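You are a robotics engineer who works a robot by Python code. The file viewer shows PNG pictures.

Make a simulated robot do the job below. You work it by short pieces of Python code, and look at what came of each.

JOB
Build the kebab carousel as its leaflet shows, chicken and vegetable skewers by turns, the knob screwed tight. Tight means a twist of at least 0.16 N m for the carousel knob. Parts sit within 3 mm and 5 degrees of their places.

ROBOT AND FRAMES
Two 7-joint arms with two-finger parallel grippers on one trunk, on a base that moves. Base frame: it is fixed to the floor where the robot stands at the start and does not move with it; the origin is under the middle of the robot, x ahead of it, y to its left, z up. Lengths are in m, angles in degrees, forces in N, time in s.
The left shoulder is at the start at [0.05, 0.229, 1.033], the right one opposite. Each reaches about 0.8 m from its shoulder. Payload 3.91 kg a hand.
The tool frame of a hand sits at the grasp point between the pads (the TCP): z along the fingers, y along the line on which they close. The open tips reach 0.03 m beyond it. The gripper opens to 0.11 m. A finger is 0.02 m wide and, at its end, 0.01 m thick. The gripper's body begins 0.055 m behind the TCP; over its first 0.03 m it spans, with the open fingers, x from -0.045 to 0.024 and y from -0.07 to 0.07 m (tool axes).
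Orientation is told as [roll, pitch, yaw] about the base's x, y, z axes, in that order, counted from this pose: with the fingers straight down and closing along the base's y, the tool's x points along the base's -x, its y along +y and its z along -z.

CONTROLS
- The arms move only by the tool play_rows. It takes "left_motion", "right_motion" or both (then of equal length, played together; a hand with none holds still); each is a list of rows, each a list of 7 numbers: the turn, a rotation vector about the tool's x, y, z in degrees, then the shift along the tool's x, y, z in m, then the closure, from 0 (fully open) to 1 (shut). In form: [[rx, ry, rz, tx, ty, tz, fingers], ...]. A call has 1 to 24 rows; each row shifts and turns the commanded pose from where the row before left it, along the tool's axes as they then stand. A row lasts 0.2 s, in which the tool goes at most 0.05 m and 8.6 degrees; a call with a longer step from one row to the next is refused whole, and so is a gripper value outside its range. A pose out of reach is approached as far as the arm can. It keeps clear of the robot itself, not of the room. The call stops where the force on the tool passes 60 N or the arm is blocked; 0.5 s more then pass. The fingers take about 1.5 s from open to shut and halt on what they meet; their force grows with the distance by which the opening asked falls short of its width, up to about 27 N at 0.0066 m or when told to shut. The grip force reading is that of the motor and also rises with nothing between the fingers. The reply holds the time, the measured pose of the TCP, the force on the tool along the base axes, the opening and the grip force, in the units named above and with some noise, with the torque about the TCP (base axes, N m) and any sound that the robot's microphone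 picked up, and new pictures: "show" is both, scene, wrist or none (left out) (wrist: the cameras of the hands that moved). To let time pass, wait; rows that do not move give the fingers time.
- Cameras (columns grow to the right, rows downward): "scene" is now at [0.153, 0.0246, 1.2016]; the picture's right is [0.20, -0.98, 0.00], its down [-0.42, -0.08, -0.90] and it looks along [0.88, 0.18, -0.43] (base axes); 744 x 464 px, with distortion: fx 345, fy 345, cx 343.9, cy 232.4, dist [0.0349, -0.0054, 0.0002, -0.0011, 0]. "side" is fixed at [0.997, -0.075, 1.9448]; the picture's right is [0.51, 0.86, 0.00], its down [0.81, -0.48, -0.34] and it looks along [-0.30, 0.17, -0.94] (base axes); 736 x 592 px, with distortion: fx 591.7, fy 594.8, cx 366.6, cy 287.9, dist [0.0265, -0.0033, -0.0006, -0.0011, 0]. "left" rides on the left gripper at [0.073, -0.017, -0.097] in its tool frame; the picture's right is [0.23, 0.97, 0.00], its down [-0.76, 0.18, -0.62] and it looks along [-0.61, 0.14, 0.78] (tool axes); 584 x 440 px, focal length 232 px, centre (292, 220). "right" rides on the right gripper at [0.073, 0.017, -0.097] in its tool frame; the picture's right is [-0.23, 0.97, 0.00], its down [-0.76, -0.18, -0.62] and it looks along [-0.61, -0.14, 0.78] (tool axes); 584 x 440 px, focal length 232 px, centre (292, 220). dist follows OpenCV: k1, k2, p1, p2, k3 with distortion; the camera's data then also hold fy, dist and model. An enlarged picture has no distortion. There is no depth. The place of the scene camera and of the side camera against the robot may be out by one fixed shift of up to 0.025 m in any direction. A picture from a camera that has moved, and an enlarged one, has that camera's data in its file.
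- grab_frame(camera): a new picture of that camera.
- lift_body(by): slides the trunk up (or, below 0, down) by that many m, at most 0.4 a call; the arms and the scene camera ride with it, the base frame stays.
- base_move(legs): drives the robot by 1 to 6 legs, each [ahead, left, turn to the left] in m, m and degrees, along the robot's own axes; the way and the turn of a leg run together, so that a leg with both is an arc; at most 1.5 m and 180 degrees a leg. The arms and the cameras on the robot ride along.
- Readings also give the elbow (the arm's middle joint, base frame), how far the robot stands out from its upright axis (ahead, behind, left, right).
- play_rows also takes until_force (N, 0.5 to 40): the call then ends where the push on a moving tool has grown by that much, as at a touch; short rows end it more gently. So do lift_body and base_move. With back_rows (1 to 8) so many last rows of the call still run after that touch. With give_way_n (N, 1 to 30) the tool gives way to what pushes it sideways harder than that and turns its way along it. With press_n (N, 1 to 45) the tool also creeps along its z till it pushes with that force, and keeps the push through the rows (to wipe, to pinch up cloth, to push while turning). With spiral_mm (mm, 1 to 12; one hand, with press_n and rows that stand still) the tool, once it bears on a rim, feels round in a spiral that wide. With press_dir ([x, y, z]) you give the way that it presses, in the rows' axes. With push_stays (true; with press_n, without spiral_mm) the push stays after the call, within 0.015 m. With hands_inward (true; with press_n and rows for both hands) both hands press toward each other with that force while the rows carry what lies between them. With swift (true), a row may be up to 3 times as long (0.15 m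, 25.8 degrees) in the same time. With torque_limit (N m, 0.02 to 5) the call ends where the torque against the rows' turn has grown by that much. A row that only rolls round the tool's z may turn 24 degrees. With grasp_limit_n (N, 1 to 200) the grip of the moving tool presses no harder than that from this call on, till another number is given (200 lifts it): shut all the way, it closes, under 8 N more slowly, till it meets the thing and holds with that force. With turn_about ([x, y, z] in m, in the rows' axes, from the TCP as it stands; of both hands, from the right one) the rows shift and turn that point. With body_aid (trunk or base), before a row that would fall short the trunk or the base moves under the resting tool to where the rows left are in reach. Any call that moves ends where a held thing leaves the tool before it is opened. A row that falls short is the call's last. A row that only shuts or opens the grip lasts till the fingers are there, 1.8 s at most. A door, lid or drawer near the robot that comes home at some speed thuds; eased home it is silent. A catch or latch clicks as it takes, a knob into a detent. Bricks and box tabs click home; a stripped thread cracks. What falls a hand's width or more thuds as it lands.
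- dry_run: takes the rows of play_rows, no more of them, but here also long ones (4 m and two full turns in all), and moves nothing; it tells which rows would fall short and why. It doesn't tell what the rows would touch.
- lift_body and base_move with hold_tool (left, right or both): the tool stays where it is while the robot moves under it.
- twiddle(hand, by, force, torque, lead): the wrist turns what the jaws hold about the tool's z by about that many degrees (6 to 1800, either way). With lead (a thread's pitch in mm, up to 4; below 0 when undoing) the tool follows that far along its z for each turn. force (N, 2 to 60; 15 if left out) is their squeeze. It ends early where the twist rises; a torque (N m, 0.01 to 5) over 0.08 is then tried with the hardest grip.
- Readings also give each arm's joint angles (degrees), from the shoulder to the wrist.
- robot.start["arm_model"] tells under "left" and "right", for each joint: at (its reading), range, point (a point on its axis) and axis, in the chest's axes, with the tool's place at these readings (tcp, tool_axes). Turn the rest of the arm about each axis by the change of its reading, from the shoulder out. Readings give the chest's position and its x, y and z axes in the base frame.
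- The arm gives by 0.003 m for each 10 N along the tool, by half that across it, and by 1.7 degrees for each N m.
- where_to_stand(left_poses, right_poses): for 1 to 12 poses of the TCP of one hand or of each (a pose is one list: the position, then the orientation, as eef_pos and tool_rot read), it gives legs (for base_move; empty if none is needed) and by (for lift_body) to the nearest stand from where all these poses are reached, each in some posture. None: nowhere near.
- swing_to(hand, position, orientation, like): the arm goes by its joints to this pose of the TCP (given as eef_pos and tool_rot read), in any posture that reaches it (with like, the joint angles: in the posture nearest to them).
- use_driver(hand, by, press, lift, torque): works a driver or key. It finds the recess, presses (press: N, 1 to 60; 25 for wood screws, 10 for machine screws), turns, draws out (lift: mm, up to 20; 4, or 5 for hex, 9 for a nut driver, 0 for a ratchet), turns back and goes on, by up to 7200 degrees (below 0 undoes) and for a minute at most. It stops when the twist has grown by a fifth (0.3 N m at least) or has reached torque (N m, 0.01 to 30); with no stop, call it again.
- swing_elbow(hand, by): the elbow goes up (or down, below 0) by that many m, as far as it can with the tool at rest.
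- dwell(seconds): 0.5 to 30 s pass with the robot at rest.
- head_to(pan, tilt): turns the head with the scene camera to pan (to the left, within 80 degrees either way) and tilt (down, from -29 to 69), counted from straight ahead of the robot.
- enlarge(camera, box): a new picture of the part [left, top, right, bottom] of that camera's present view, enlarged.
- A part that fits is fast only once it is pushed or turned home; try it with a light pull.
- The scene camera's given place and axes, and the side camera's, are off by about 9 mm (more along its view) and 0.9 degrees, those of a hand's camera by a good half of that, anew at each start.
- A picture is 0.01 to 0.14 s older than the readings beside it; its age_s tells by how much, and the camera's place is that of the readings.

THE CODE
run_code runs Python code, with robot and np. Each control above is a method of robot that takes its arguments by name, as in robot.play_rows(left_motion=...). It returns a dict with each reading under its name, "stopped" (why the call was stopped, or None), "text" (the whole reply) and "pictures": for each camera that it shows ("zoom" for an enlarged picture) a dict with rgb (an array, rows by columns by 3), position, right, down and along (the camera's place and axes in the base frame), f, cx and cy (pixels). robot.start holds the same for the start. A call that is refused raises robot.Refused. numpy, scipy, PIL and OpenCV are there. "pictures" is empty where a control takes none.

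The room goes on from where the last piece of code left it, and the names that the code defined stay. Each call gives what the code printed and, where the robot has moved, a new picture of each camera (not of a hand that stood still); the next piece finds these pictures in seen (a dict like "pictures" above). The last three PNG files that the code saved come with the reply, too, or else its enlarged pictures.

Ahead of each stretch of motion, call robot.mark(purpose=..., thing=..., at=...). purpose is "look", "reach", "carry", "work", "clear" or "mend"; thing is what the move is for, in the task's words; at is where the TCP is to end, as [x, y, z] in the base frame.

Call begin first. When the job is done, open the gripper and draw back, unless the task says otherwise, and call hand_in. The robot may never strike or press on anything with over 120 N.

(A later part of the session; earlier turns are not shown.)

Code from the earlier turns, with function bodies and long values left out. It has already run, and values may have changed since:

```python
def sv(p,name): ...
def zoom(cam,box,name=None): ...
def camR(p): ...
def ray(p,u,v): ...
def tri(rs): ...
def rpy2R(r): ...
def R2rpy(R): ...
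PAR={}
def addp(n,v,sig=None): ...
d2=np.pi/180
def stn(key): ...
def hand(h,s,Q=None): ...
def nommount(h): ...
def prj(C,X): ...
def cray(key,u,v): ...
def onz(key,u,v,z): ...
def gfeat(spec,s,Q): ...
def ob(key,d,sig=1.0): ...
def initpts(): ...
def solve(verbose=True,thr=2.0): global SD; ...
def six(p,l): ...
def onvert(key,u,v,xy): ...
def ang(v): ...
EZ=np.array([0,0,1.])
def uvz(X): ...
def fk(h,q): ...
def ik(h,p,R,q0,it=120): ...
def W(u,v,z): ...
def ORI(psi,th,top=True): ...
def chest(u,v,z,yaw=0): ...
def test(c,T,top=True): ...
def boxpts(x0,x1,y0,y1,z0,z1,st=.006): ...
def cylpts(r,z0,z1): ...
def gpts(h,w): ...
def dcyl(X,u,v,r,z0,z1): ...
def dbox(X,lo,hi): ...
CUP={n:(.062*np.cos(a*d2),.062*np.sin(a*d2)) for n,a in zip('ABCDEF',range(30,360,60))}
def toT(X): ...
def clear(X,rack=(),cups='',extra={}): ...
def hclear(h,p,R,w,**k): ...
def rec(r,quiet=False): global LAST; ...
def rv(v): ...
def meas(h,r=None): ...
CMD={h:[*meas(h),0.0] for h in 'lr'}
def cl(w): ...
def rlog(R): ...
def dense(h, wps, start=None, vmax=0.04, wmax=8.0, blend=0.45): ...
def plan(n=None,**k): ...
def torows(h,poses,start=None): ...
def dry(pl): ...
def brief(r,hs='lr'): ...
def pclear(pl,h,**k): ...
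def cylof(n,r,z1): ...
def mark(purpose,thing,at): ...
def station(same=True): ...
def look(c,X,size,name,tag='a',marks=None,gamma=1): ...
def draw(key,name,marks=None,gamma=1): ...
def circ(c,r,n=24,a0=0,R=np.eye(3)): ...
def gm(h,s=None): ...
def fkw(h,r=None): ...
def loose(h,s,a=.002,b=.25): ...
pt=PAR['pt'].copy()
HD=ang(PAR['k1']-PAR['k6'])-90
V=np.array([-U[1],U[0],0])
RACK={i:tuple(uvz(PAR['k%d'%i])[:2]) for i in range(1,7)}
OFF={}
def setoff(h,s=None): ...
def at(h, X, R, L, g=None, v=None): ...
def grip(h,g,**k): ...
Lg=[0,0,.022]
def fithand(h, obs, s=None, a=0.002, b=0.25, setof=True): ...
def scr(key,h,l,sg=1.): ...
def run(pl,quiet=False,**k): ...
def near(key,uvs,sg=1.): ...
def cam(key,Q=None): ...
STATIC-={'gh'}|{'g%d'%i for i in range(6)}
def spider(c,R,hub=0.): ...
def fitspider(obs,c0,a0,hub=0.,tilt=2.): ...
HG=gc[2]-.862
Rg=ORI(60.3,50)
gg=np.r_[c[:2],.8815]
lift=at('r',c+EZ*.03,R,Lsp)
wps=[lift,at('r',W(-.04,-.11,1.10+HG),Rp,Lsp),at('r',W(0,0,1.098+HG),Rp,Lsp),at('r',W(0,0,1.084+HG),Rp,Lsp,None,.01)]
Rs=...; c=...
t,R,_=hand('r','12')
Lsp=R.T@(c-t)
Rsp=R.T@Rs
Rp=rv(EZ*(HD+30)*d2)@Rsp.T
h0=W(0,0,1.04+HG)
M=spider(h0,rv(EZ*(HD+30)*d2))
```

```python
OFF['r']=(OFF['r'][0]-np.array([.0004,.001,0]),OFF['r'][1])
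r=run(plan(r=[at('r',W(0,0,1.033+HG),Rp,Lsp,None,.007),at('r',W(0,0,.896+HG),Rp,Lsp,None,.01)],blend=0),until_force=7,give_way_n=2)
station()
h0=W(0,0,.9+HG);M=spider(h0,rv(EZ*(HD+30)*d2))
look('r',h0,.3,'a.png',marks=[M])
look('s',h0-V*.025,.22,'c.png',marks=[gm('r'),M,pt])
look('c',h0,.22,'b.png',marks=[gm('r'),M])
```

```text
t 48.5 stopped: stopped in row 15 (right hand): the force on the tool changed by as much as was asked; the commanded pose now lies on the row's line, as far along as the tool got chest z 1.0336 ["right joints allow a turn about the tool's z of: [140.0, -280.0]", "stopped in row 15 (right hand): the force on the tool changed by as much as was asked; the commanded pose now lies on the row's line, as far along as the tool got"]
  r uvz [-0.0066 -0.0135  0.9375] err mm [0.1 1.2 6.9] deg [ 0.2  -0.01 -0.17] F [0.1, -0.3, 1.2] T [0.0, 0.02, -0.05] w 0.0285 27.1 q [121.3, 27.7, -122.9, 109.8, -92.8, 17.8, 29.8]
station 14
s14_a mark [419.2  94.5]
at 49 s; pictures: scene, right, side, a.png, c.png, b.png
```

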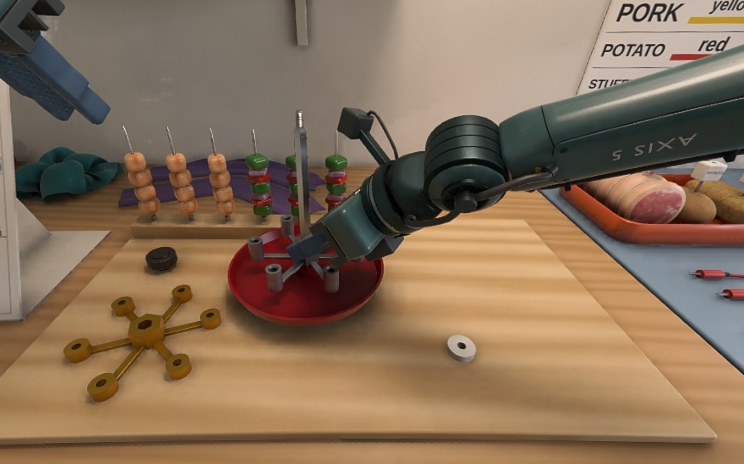

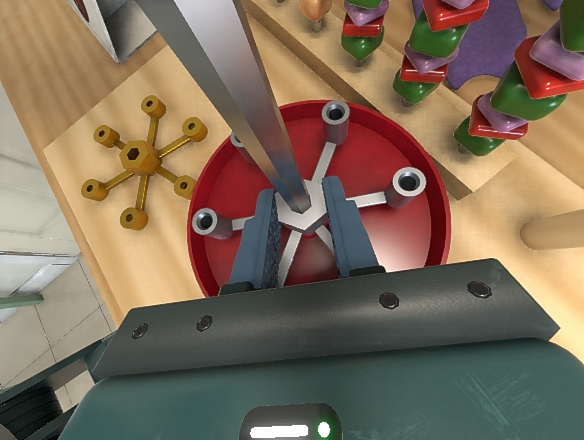

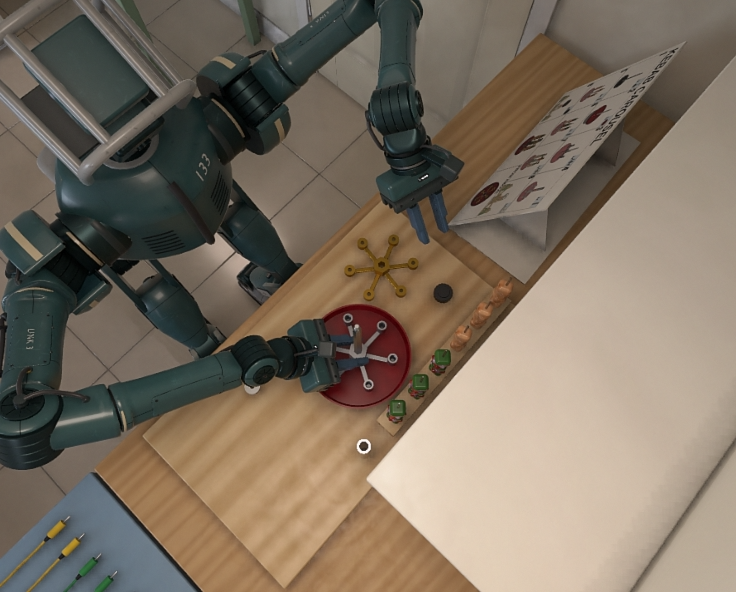

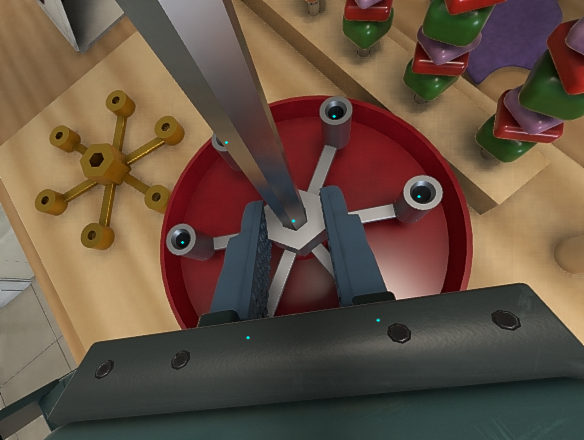

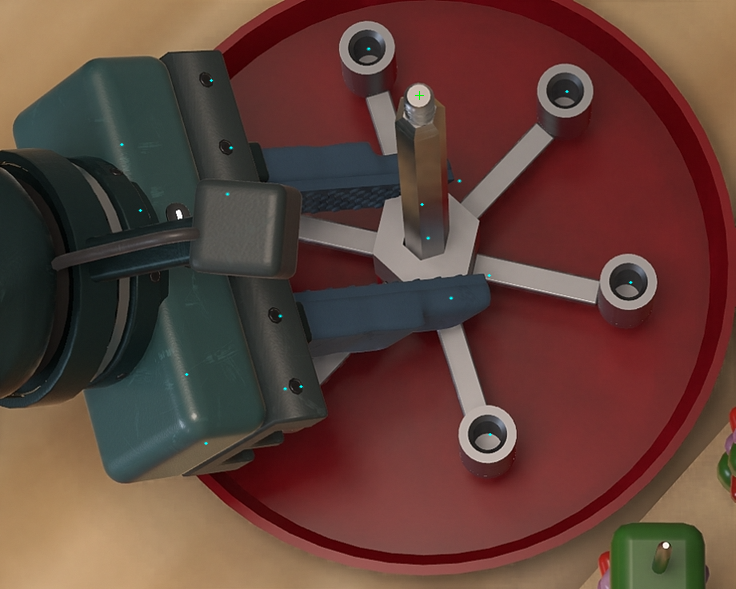

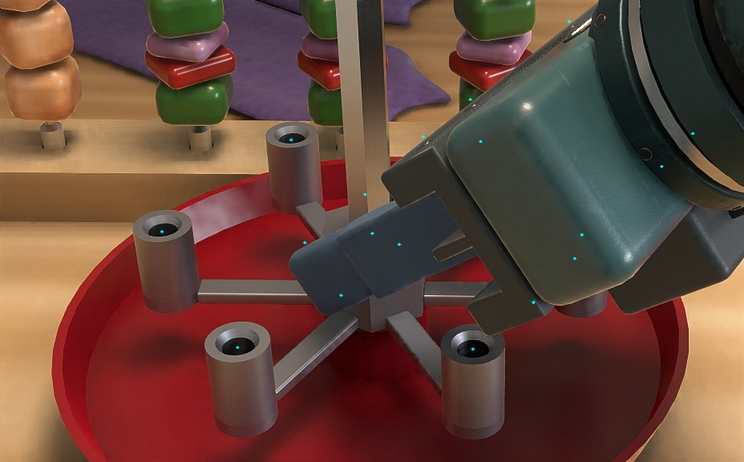

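```python
c,Rs=fitspider({'s14_a':[(366.5,49),(564.5,91.5),(628.5,281.5),(487.5,434.5)],'c14_a':[(162.5,226),(238,342),(473.5,344.5),(291.5,135.5)]},h0,30)
M=spider(c,Rs)
fithand('r',scr('s14_a','r',[(206.5,79),(226,146.5),(275.5,314.5),(296,386)])+near('r14_a',[(96,160.5),(116,101.5),(60.5,137),(48,202),(94,236),(166,127.5)])+[('r14_a',M[i],uv,.7) for i,uv in ((0,(335.5,111)),(5,(423,192.5)),(2,(180.5,238.5)))])
tb=PAR['tube'];Rt=ORI(50,45);gt=np.r_[tb[:2],.960];Lt=[0,0,.017]
p0=CMD['r'][0];z0=CMD['r'][1][:,2];ht=Rt[:,2]*[1,1,0];ht/=np.linalg.norm(ht)
CMD['r'][2]=cl(.044)
pl=plan(r=[(p0-z0*.035+EZ*.015,None,None,.03),at('r',gt-ht*.09+EZ*.02,Rt,Lt),at('r',gt-ht*.012+EZ*.003,Rt,Lt,None,.025)])
ex={'tube':cylof('tube',.011,.98),'dish':(0,0,.096,.86,.895)}
print(pclear(pl,'r',rack=range(1,7),extra=ex))
assert 'every row' in dry(pl)['text']
mark('clear','carousel grey cup spider',p0-z0*.035+EZ*.015)
grip('r',cl(.044))
mark('reach','carousel spacer tube',at('r',gt,Rt,Lt)[0])
r=run(pl)
station()
look('r',tb+V*.03,.2,'a.png',marks=[tb,PAR['k6']])
look('s',meas('r')[0],.22,'c.png',marks=[gm('r'),tb])
look('c',meas('r')[0],.24,'b.png',marks=[gm('r'),tb])
```

```text
spider [-0.0001 -0.0006  0.9272] angle 29.92308556113662 tilt [0.18  0.085] res [ 0.1 -1.2  0.8 -0.8  0.3  0.5  0.3 -0.1  0.2  0.4  0.3  0.2  0.8  0.1  0.8 -0.2  0.  -0.   0.1  0.1  0. ]
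bh b4 b5 b0 b1 b3 fit [-1.2721 -0.8252 -1.0187] [ 0.1511  0.3061 -0.133 ] res [ 0.2  0.3  0.2  0.3 -0.4  0.6 -0.4 -0.2  1.2  0.   0.4 -0.5 -0.3 -0.5 -1.7 -0.8 -1.1 -0.3  0.1 -0.1  0.3  0.1 -0.4 -0.2  1.9  2. ]
OFF r [-2.3856  0.0356 -0.8689] [ 0.3502  0.2923 -0.3054]
(0.0088, 'tube', 10)
12 rows; every row is in reach
t 49.1 stopped: None chest z 1.0337 ["right joints allow a turn about the tool's z of: [140.0, -280.0]"]
  r uvz [-0.0067 -0.0134  0.9374] err mm [-1.2  1.   0. ] deg [ 0.2  -0.01 -0.17] F [0.0, 0.1, -0.5] T [0.03, 0.0, -0.03] w 0.0437 0.1 q [121.2, 27.6, -122.9, 109.8, -92.8, 17.8, 29.8]
t 51.8 stopped: None chest z 1.034 ["right joints allow a turn about the tool's z of: [210.0, -170.0]"]
  r uvz [ 0.1042 -0.1356  0.9741] err mm [-2.1 -2.2 -1.8] deg [ 0.09 -0.06 -0.23] F [1.3, -0.7, 0.2] T [0.01, 0.0, -0.02] w 0.0437 0.0 q [114.9, 37.0, -113.4, 87.6, -64.9, 38.7, -7.6]
station 15
r15_a mark [358.  273.7]
r15_a mark [85.9 24.1]
s15_a mark [456.5 280.7]
c15_a mark [306.8 197.3]
at 52 s; pictures: scene, right, side, a.png, c.png, b.png
```

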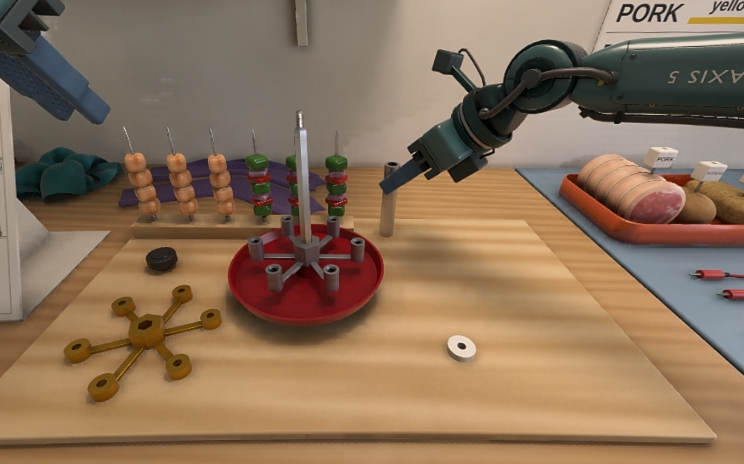

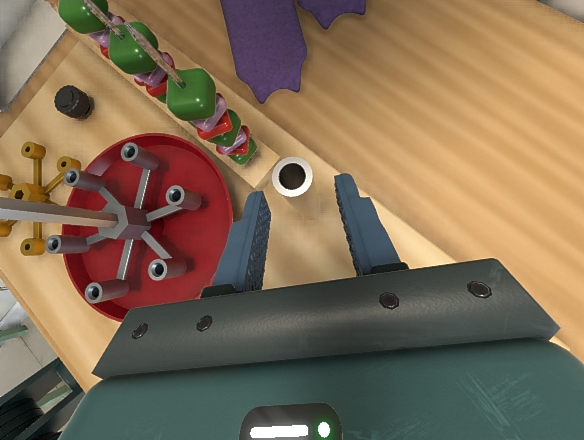

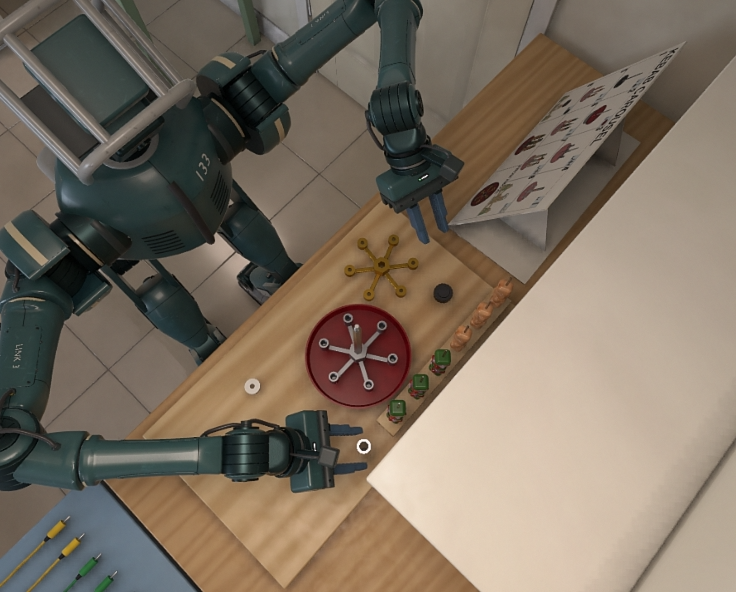

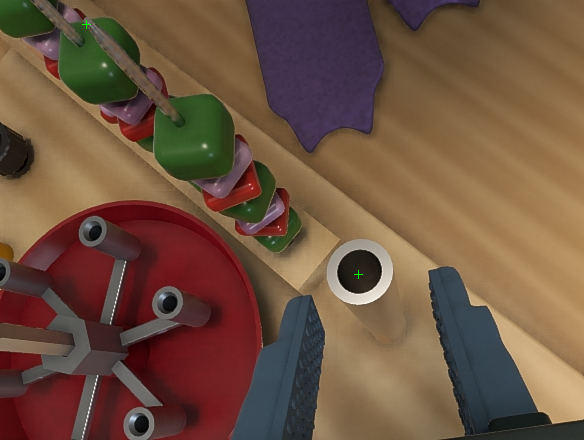

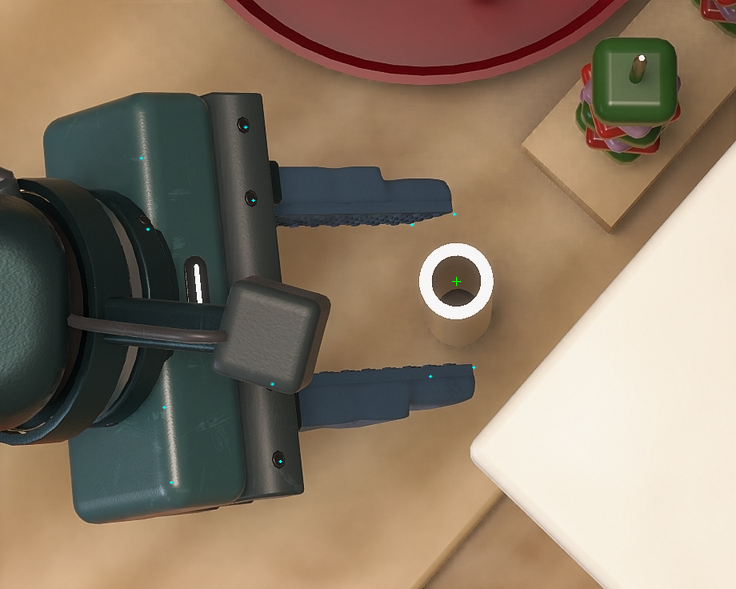

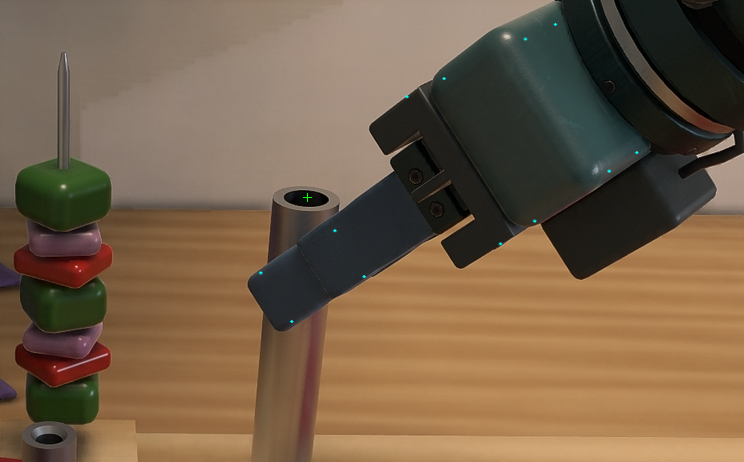

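```python
for n,m in zip('ABCDEF',M): PAR['cup'+n]=m.copy();STATIC.add('cup'+n)
look('s',c,.2,None,tag='cups');look('c',c,.2,None,tag='cups')
fithand('r',scr('s15_a','r',[(243,124.5),(251,198),None,(278.5,459.5)])+near('r15_a',[(359.5,271.5),(87,22),(94,231.5),(167.5,303),(140.5,423.5)]))
STATIC.discard('tube')
r=run(plan(r=[at('r',gt,Rt,Lt,cl(.034),.012)]))
grip('r',1.0)
TL=tb[2]-.862;Ltop=np.array(Lt)+Rt.T@EZ*(tb[2]-gt[2]);Lbot=Ltop-Rt.T@EZ*TL
Rp=rv(EZ*8*d2)@Rt
w1=at('r',np.r_[tb[:2],.885],Rt,Lbot,None,.012)
OFF['r']=(OFF['r'][0]+np.array([.0005,.0015,.0003]),OFF['r'][1])
wps=[w1,at('r',W(.10,-.11,.95),Rt,Lbot),at('r',W(.025,-.035,1.10),Rp,Lbot),at('r',W(0,0,1.10),Rp,Lbot),at('r',W(0,0,1.085),Rp,Lbot,None,.01)]
pl=plan(r=wps,vmax=.026,blend=.7);print(pclear(pl,'r',rack=range(1,7)))
mark('carry','carousel spacer tube',at('r',W(0,0,.9275),Rp,Lbot)[0])
r=run(pl)
station()
h0=W(0,0,1.085);mk=[circ(h0,.011),circ(h0+EZ*TL,.011),circ(h0+EZ*.08,.011)]
look('r',h0+EZ*TL,.25,'a.png',marks=mk)
look('s',meas('r')[0],.2,'c.png',marks=[gm('r'),h0+EZ*TL]+mk)
look('c',h0+EZ*.04,.22,'b.png',marks=[pt]+mk)
```

```text
tube k6 cupA cupF cupE fit [-0.7626 -0.3566  0.1427] [-0.1125  0.1166  0.0072] res [ 0.3  0.5 -0.   0.3 -0.4 -0.1 -0.1  0.2  0.5 -0.3 -0.9 -0.1  1.  -0.1  0.1  0.9]
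OFF r [-2.8944 -2.5115 -1.647 ] [-0.0194  0.0562 -0.2224]
t 52.9 stopped: None chest z 1.034 ["right joints allow a turn about the tool's z of: [210.0, -170.0]"]
  r uvz [ 0.1135 -0.1238  0.9726] err mm [-1.9 -1.7 -1.1] deg [ 0.29 -0.23 -0.16] F [0.4, -0.7, 0.4] T [0.02, -0.02, -0.02] w 0.0338 0.0 q [113.5, 34.6, -112.7, 84.8, -64.5, 38.2, -7.9]
t 53.4 stopped: None chest z 1.034 ["right joints allow a turn about the tool's z of: [210.0, -170.0]"]
  r uvz [ 0.1136 -0.1237  0.9727] err mm [-1.9 -1.6 -1. ] deg [ 0.29 -0.23 -0.16] F [0.7, 0.2, 0.5] T [-0.02, 0.01, -0.02] w 0.0214 26.4 q [113.4, 34.6, -112.7, 84.8, -64.5, 38.2, -7.9]
(0.0382, 'k6', 3)
t 57.7 stopped: None chest z 1.0341 ["right joints allow a turn about the tool's z of: [210.0, -180.0]"]
  r uvz [-0.0066 -0.0114  1.1952] err mm [-2.3 -2.3 -1.2] deg [ 0.27 -0.02 -0.02] F [-0.2, 0.8, -1.3] T [0.0, -0.01, 0.06] w 0.0214 27.0 q [136.0, 22.6, -100.9, 80.8, -50.0, 59.0, 1.1]
station 16
s16_a mark [415.  273.6]
c16_a mark [381.1 333.9]
at 58 s; pictures: scene, right, side, a.png, c.png, b.png
```

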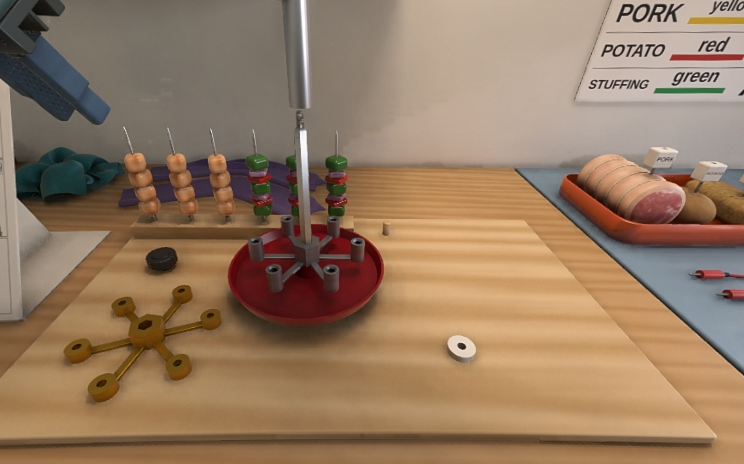

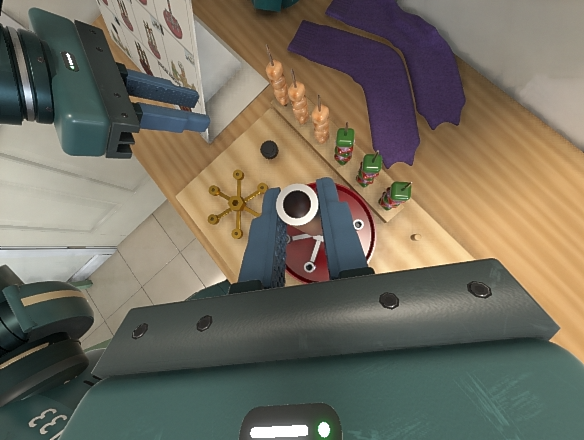

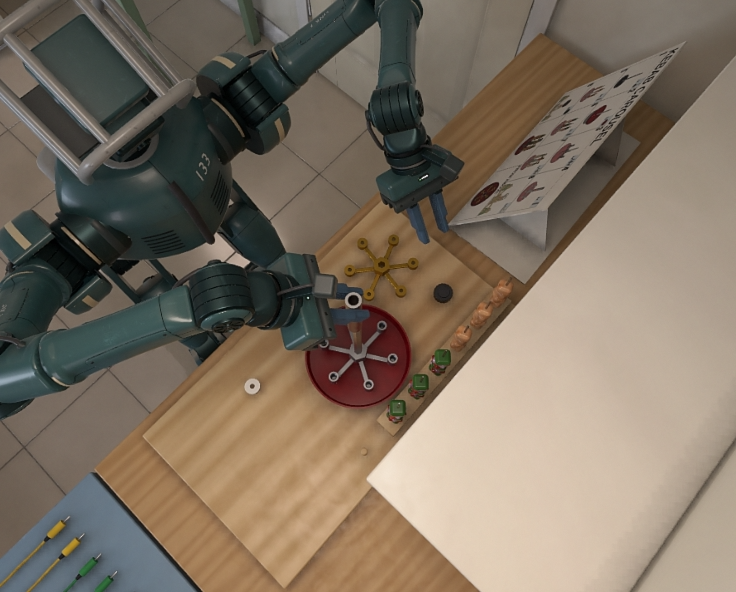

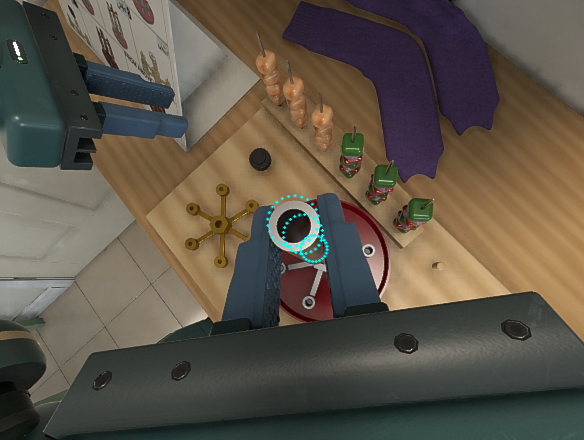

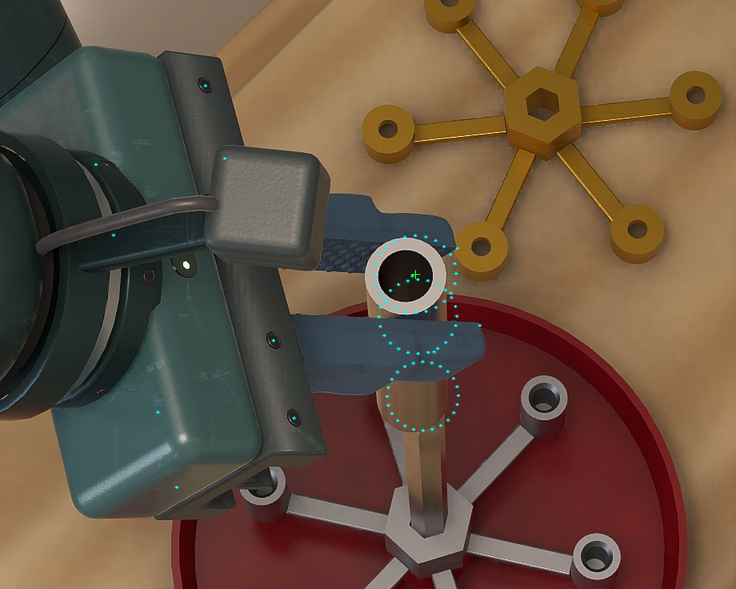

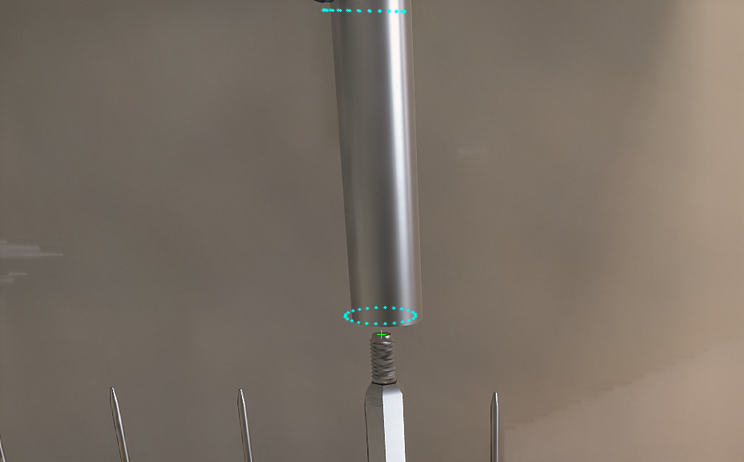

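```python
fithand('r',scr('s16_a','r',[(205,85),None,(274,340.5),(295,417)])+near('r16_a',[(220,225.5),(222,189),(191.5,208.5),(191,244),(221,262),(258,32.5),(259.5,158)]))
t,R,_=hand('r','16');zt=(t+R@Ltop)[2]
top=onz('s16_a',405.5,276,zt);bot,e=tri([cray('s16_a',411.5,397.5),cray('c16_a',387,318.5)]);print(uvz(top),uvz(t+R@Ltop),uvz(bot),e)
ax=(top-bot)/np.linalg.norm(top-bot);print(ax,np.linalg.norm(top-bot))
Lbot=R.T@(bot-t);Rp=rv(np.cross(ax,EZ))@R;print(np.cross(ax,EZ)/d2)
assert ax[2]>np.cos(1.5*d2)
r=run(plan(r=[at('r',W(0,0,1.079),Rp,Lbot,None,.005),at('r',W(0,0,1.045),Rp,Lbot,None,.005)],blend=0),until_force=6)
station()
h0=W(0,0,1.045);mk=[circ(h0,.011),circ(h0+EZ*TL,.011),circ(h0+EZ*.07,.011)]
look('s',meas('r')[0],.2,'c.png',marks=[gm('r'),h0+EZ*TL]+mk)
look('c',h0+EZ*.04,.22,'b.png',marks=[pt]+mk)
```

```text
bh b4 b5 b0 b1 k1 knob fit [-0.4365  0.3633 -0.5481] [0.0927 0.2111 0.1203] res [ 0.3  0.1 -0.  -0.5 -0.2  0.3 -0.9 -1.2  0.   0.6  0.8  0.2  0.   0.1 -0.7 -0.2 -0.1  0.3 -0.  -0. ]
OFF r [-2.7284 -1.9132 -1.7159] [0.3629 0.1899 0.0968]
[-0.0015 -0.0022  1.202 ] [-0.0006 -0.0008  1.202 ] [-0.0021 -0.0025  1.0844] [np.float64(0.00013128992662644193), np.float64(0.00013128992662639165)]
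[0.0046 0.0041 1.    ] 0.11761822227766902
[ 0.2338 -0.2624  0.    ]
t 59.7 stopped: None chest z 1.0341 ["right joints allow a turn about the tool's z of: [210.0, -180.0]"]
  r uvz [-0.0045 -0.0097  1.1549] err mm [-1.6 -2.5 -2. ] deg [ 0.04 -0.12  0.12] F [-1.3, 0.0, -1.7] T [0.02, 0.07, 0.01] w 0.0214 26.7 q [133.9, 24.4, -103.0, 87.5, -53.7, 53.0, 3.7]
station 17
s17_a mark [407.3 274.4]
c17_a mark [372.6 250.1]
at 60 s; pictures: scene, right, side, c.png, b.png
```

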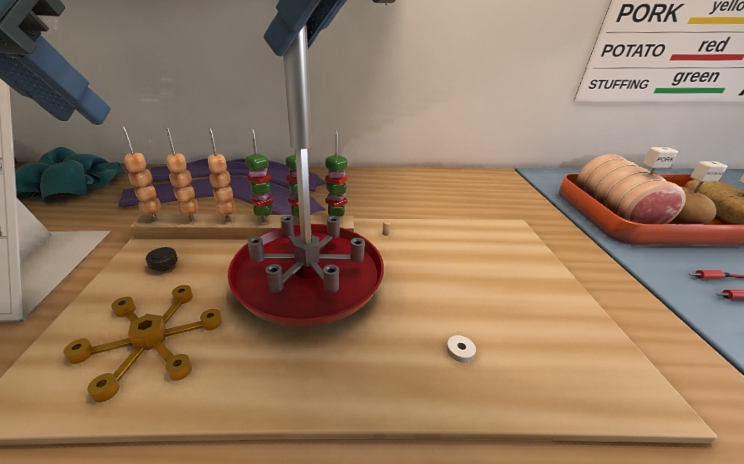

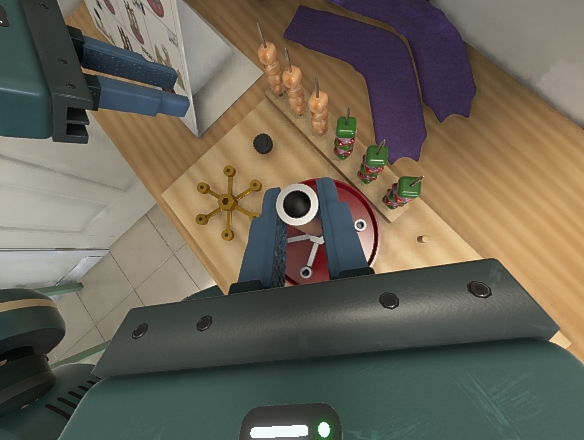

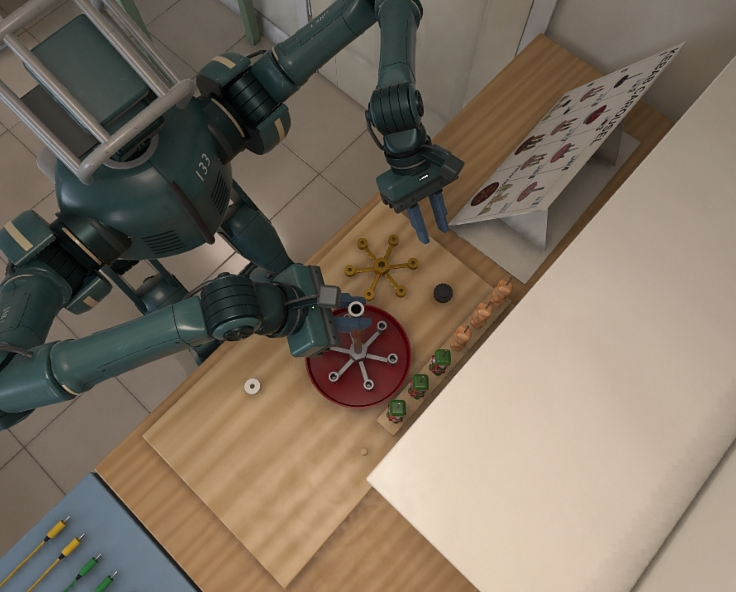

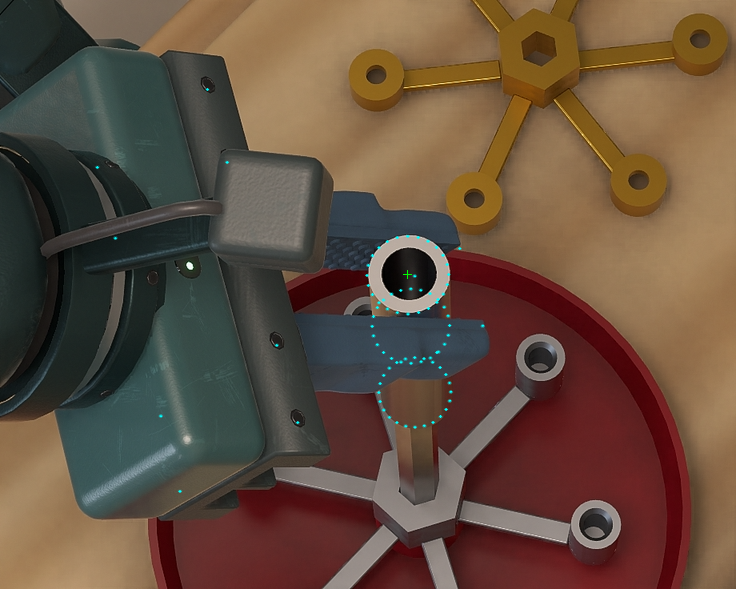

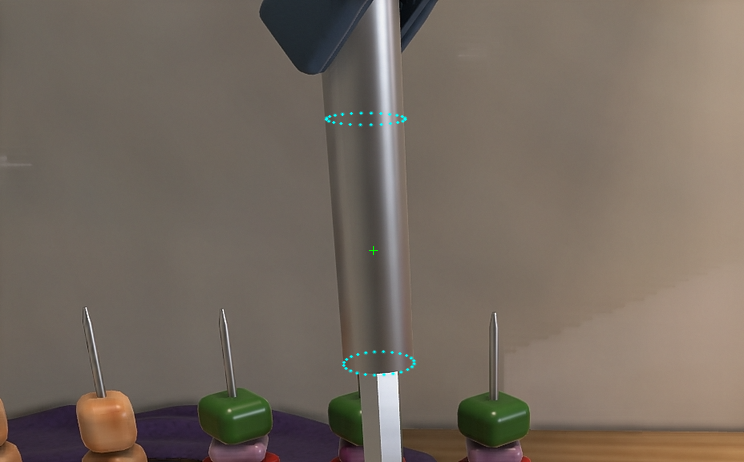

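```python
OFF['r']=(OFF['r'][0]+np.array([.0003,.0004,0]),OFF['r'][1])
r=run(plan(r=[at('r',W(0,0,.923),Rp,Lbot,None,.01)],blend=0),until_force=7,give_way_n=2)
station()
h0=W(0,0,.9275);mk=[circ(h0,.011),circ(h0+EZ*TL,.011)]
look('r',h0+EZ*TL,.25,'a.png',marks=[pt])
look('s',meas('r')[0],.2,'c.png',marks=[gm('r'),pt]+mk)
look('c',h0+EZ*.06,.3,'b.png',marks=[pt]+mk)
def gpts(h,w):
    L=[]
    for s in (1,-1):
        L+=[boxpts(-.01,.01,s*w/2,s*(w/2+.011),.007,.03),boxpts(-.012,.012,s*w/2,s*(w/2+.016),-.04,.007),boxpts(-.014,.014,s*w/2,s*(w/2+.018),-.07,-.04)]
    cy=.019 if h=='r' else -.019
    L+=[boxpts(-.024,.024,-.058,.058,-.077,-.055),boxpts(-.031,.031,-.062,.062,-.12,-.077),boxpts(-.047,-.024,-.019,.019,-.125,-.075),cylpts(.04,-.15,-.12),cylpts(.05,-.235,-.15),boxpts(.062,.101,cy-.018,cy+.018,-.128,-.088)]
    return np.concatenate(L)
Ls=np.array([0,0,.022]);ZG=1.008
def scan(h,uv,zs,rack,cups,psis):
    for th in (25,30,35,40):
        print('  ',th,[(ps,)+min(hclear(h,W(*uv,z)-ORI(ps,th)@Ls,ORI(ps,th),.036 if 0 else .022,rack=rack,cups=cups,extra={'tube':(0,0,.011,.9,1.045)}) for z in zs) for ps in psis])
LP=(15,0,-20,-40,-60);RP=(0,20,40,60,75)
for n,a in [('F',('l',CUP['F'],[ZG+.04],(4,5,6),'',LP)),('D',('l',CUP['D'],[ZG+.04],(4,5,6),'F',LP)),('k4',('l',RACK[4],[ZG,ZG+.035],(5,6),'BDF',LP)),('k5',('l',RACK[5],[ZG,ZG+.035],(6,),'BDFC',LP)),('A',('l',CUP['A'],[ZG+.04],(6,),'BDFC',LP)),('k6',('r',RACK[6],[ZG,ZG+.035],(),'BDFAC',RP)),('E',('r',CUP['E'],[ZG+.04],(),'BDFAC',RP))]:
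    print(n);scan(*a)
```

```text
t 65.5 stopped: stopped in row 13 (right hand): the force on the tool changed by as much as was asked; the commanded pose now lies on the row's line, as far along as the tool got chest z 1.034 ["right joints allow a turn about the tool's z of: [220.0, -190.0]", "stopped in row 13 (right hand): the force on the tool changed by as much as was asked; the commanded pose now lies on the row's line, as far along as the tool got"]
  r uvz [-0.0043 -0.0087  1.0386] err mm [-1.4 -1.1  3.7] deg [ 0.4  -0.36  0.08] F [-0.2, 0.4, 0.8] T [0.01, -0.06, -0.02] w 0.0213 27.1 q [128.1, 27.1, -112.0, 102.0, -67.2, 36.4, 12.7]
station 18
r18_a mark [277.2 200.4]
s18_a mark [401.1 243. ]
c18_a mark [358.3  -2.6]
F
   25 [(15, 0.0154, 'post'), (0, 0.0172, 'post'), (-20, 0.0235, 'post'), (-40, 0.0235, 'post'), (-60, 0.0172, 'post')]
   30 [(15, 0.013, 'post'), (0, 0.0129, 'post'), (-20, 0.0183, 'post'), (-40, 0.0183, 'post'), (-60, 0.0129, 'post')]
   35 [(15, 0.0109, 'post'), (0, 0.0089, 'post'), (-20, 0.0129, 'post'), (-40, 0.0129, 'post'), (-60, 0.0089, 'post')]
   40 [(15, 0.01, 'post'), (0, 0.004, 'post'), (-20, 0.0074, 'post'), (-40, 0.0074, 'post'), (-60, 0.004, 'post')]
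D
   25 [(15, 0.0364, 'tube'), (0, 0.0312, 'tube'), (-20, 0.0264, 'tube'), (-40, 0.0263, 'tube'), (-60, 0.028, 'post')]
   30 [(15, 0.0362, 'tube'), (0, 0.031, 'tube'), (-20, 0.0263, 'tube'), (-40, 0.0263, 'tube'), (-60, 0.028, 'post')]
   35 [(15, 0.0362, 'tube'), (0, 0.031, 'tube'), (-20, 0.0263, 'tube'), (-40, 0.0263, 'tube'), (-60, 0.028, 'post')]
   40 [(15, 0.0362, 'tube'), (0, 0.031, 'tube'), (-20, 0.0264, 'tube'), (-40, 0.0264, 'tube'), (-60, 0.028, 'post')]
k4
   25 [(15, 0.0146, 'k5'), (0, 0.0138, 'shelf'), (-20, 0.0042, 'shelf'), (-40, 0.0004, 'shelf'), (-60, 0.0004, 'shelf')]
   30 [(15, 0.0147, 'k5'), (0, 0.0154, 'k5'), (-20, 0.016, 'shelf'), (-40, 0.0085, 'shelf'), (-60, 0.005, 'shelf')]
   35 [(15, 0.0148, 'k5'), (0, 0.0151, 'k5'), (-20, 0.0179, 'k5'), (-40, 0.0186, 'shelf'), (-60, 0.0116, 'shelf')]
   40 [(15, 0.0053, 'B'), (0, 0.0053, 'B'), (-20, 0.0114, 'B'), (-40, 0.0206, 'k5'), (-60, 0.0188, 'shelf')]
k5
   25 [(15, 0.0148, 'k6'), (0, 0.0089, 'F'), (-20, 0.004, 'shelf'), (-40, 0.0004, 'shelf'), (-60, 0.0004, 'shelf')]
   30 [(15, 0.0102, 'F'), (0, 0.0022, 'F'), (-20, 0.0117, 'F'), (-40, 0.0084, 'shelf'), (-60, 0.0049, 'shelf')]
   35 [(15, 0.0037, 'F'), (0, -0.0011, 'F'), (-20, 0.0085, 'post'), (-40, 0.0185, 'shelf'), (-60, 0.0115, 'shelf')]
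   40 [(15, -0.0024, 'post'), (0, -0.0029, 'post'), (-20, 0.0004, 'post'), (-40, 0.0195, 'B'), (-60, 0.0187, 'shelf')]
A
   25 [(15, 0.0204, 'F'), (0, 0.0172, 'post'), (-20, 0.0162, 'post'), (-40, 0.023, 'F'), (-60, 0.0267, 'B')]
   30 [(15, 0.0177, 'post'), (0, 0.0129, 'post'), (-20, 0.0148, 'post'), (-40, 0.0227, 'tube'), (-60, 0.0231, 'B')]
   35 [(15, 0.0123, 'post'), (0, 0.0089, 'post'), (-20, 0.0137, 'post'), (-40, 0.022, 'tube'), (-60, 0.0193, 'B')]
   40 [(15, 0.0069, 'post'), (0, 0.004, 'post'), (-20, 0.0136, 'post'), (-40, 0.0203, 'B'), (-60, 0.0153, 'B')]
k6
   25 [(0, 0.0092, 'F'), (20, 0.0038, 'shelf'), (40, 0.0004, 'shelf'), (60, 0.0004, 'shelf'), (75, 0.0004, 'shelf')]
   30 [(0, 0.0027, 'F'), (20, 0.0006, 'F'), (40, 0.0, 'F'), (60, 0.0046, 'shelf'), (75, 0.0039, 'shelf')]
   35 [(0, -0.0003, 'F'), (20, 0.0008, 'F'), (40, 0.0006, 'F'), (60, 0.0098, 'F'), (75, 0.0077, 'shelf')]
   40 [(0, 0.0002, 'F'), (20, 0.0005, 'F'), (40, 0.0007, 'F'), (60, 0.0109, 'F'), (75, 0.0117, 'shelf')]
E
   25 [(0, 0.0267, 'D'), (20, 0.0236, 'D'), (40, 0.0205, 'D'), (60, 0.0214, 'D'), (75, 0.0227, 'D')]
   30 [(0, 0.0231, 'D'), (20, 0.0221, 'D'), (40, 0.0208, 'D'), (60, 0.0212, 'D'), (75, 0.0226, 'D')]
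   35 [(0, 0.0193, 'D'), (20, 0.0205, 'D'), (40, 0.0211, 'D'), (60, 0.021, 'D'), (75, 0.0226, 'D')]
   40 [(0, 0.0153, 'D'), (20, 0.0194, 'D'), (40, 0.0215, 'D'), (60, 0.0208, 'D'), (75, 0.0224, 'D')]
at 66 s; pictures: scene, right, side, a.png, c.png, b.png
```

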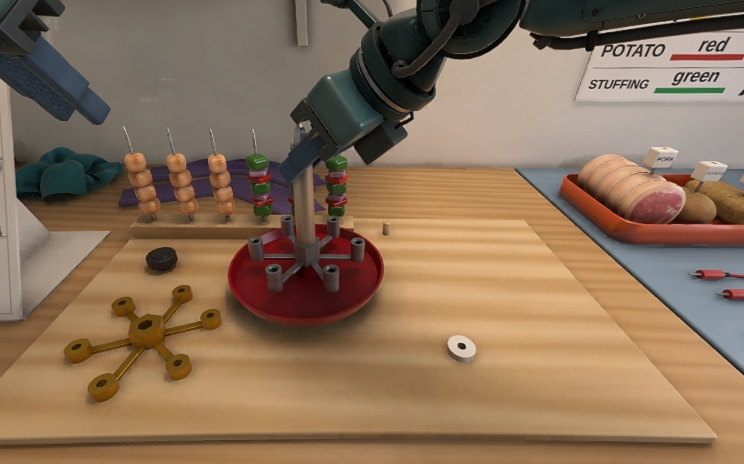

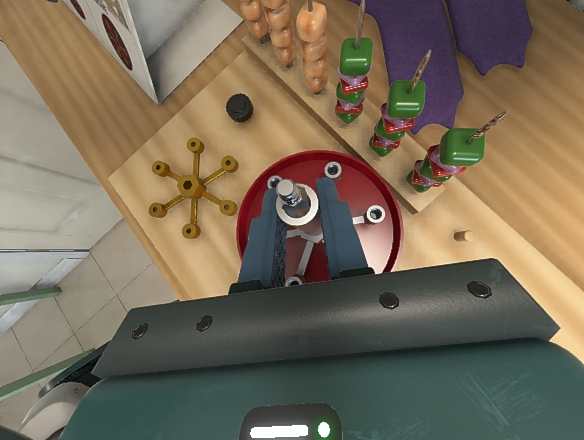

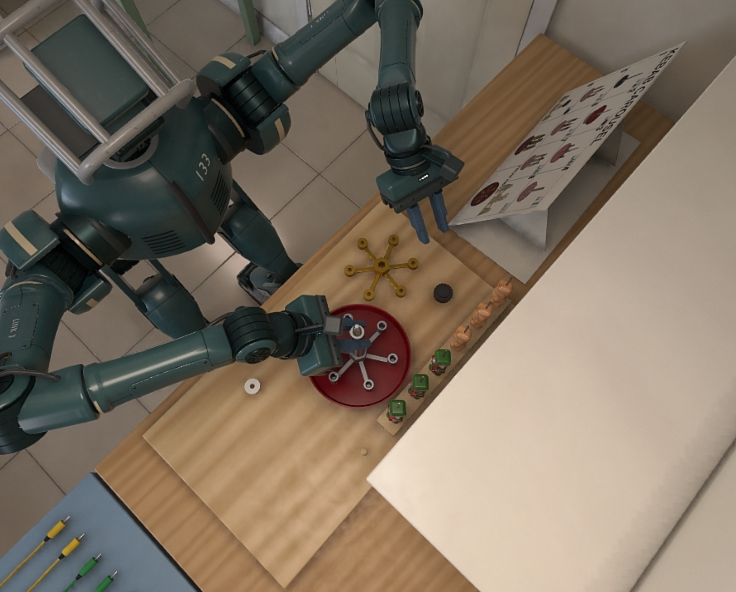

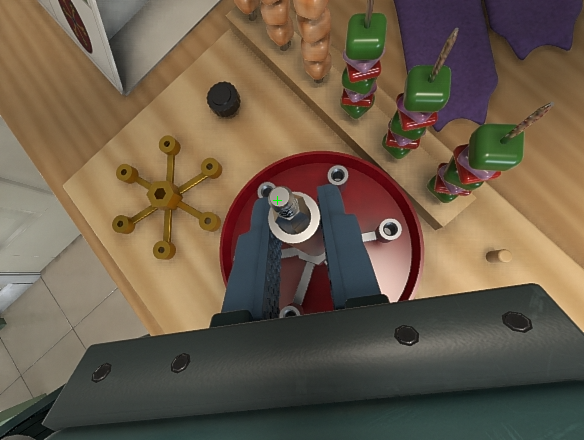

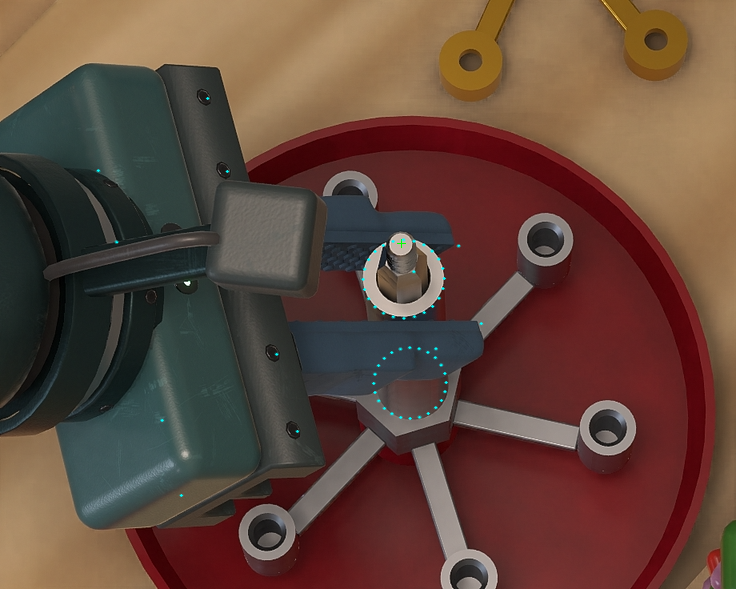

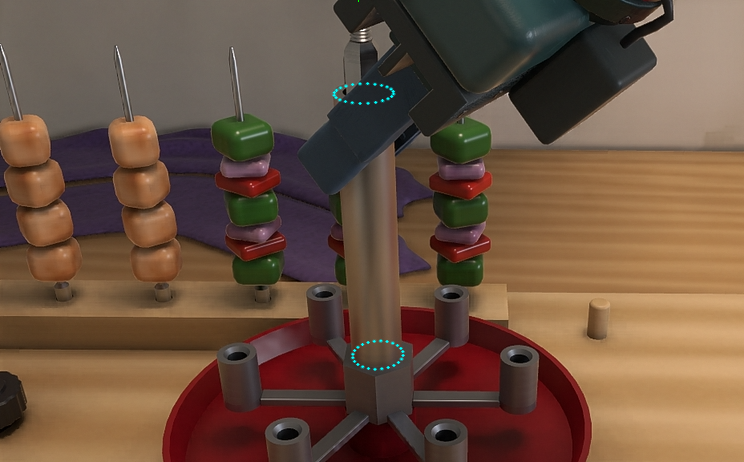

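```python
p0=CMD['r'][0];z0=CMD['r'][1][:,2]
mark('clear','carousel spacer tube',p0-z0*.04)
grip('r',cl(.036))
OFF['l']=(OFF['l'][0]+EZ*.0013,OFF['l'][1])
def kpos(i,z=ZG): return np.r_[PAR['k%d'%i][:2],z]
Rk=ORI(-18,35)
pl=plan(r=[(p0-z0*.04-V*.01,None,None,.03),at('r',W(.06,-.20,1.05),ORI(48,38),Ls,cl(.024))],
        l=[at('l',kpos(3)-Rk[:,2]*.045,Rk,Ls),at('l',kpos(3),Rk,Ls,None,.018)])
ex={'tube':(0,0,.011,.9,1.045)}
print(pclear(pl,'r',rack=range(1,7),extra=ex),pclear(pl,'l',rack=range(1,7),extra=ex))
mark('reach','chicken skewer',at('l',kpos(3),Rk,Ls)[0])
r=run(pl)
def lookgrip(h,i):
    station();k=PAR['k%d'%i];rod=np.array([k-EZ*z for z in np.arange(0,.04,.005)])
    look(h,kpos(i),.16,'a.png',marks=[PAR['k%d'%j] for j in range(1,7) if abs(j-i)<2]+[rod])
    look('s',meas(h)[0],.2,'c.png',marks=[gm(h),k])
    look('c',kpos(i)-EZ*.02,.33,'b.png',marks=[gm(h),k])
lookgrip('l',3)
```

```text
t 66.1 stopped: None chest z 1.0341 ["right joints allow a turn about the tool's z of: [220.0, -190.0]"]
  r uvz [-0.0044 -0.0093  1.0386] err mm [-2.3 -2.1 -1.7] deg [ 0.3  -0.33  0.08] F [-0.4, 0.2, 0.6] T [0.01, -0.03, 0.02] w 0.0362 0.1 q [127.9, 27.0, -111.9, 101.7, -67.1, 36.5, 12.5]
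(0.0016, 'tube', 1) (0.0055, 'k3', 7)
t 68.4 stopped: None chest z 1.0338 ["left joints allow a turn about the tool's z of: [200.0, -150.0]", "right joints allow a turn about the tool's z of: [200.0, -170.0]"]
  r uvz [ 0.0496 -0.2093  1.0653] err mm [-4.  -1.2 -3.8] deg [ 0.43 -0.36  0.13] F [-0.2, -0.1, -0.1] T [0.04, 0.02, 0.01] w 0.0242 0.0 q [129.1, 47.0, -112.2, 92.0, -59.7, 58.7, -7.8]
  l uvz [0.1088 0.135  1.0262] err mm [ 1.7 -1.9  0.4] deg [0.19 0.07 0.24] F [0.3, -0.5, -0.8] T [0.0, 0.01, 0.0] w 0.0263 0.0 q [126.5, 35.7, -117.8, 86.4, -78.2, 56.7, 30.7]
station 19
l19_a mark [ 62.9 246.8]
l19_a mark [303.4 218.2]
l19_a mark [521.7 191.6]
s19_a mark [395.2 332.3]
c19_a mark [353.4 145. ]
at 68 s; pictures: scene, right, left, side, a.png, c.png, b.png
```

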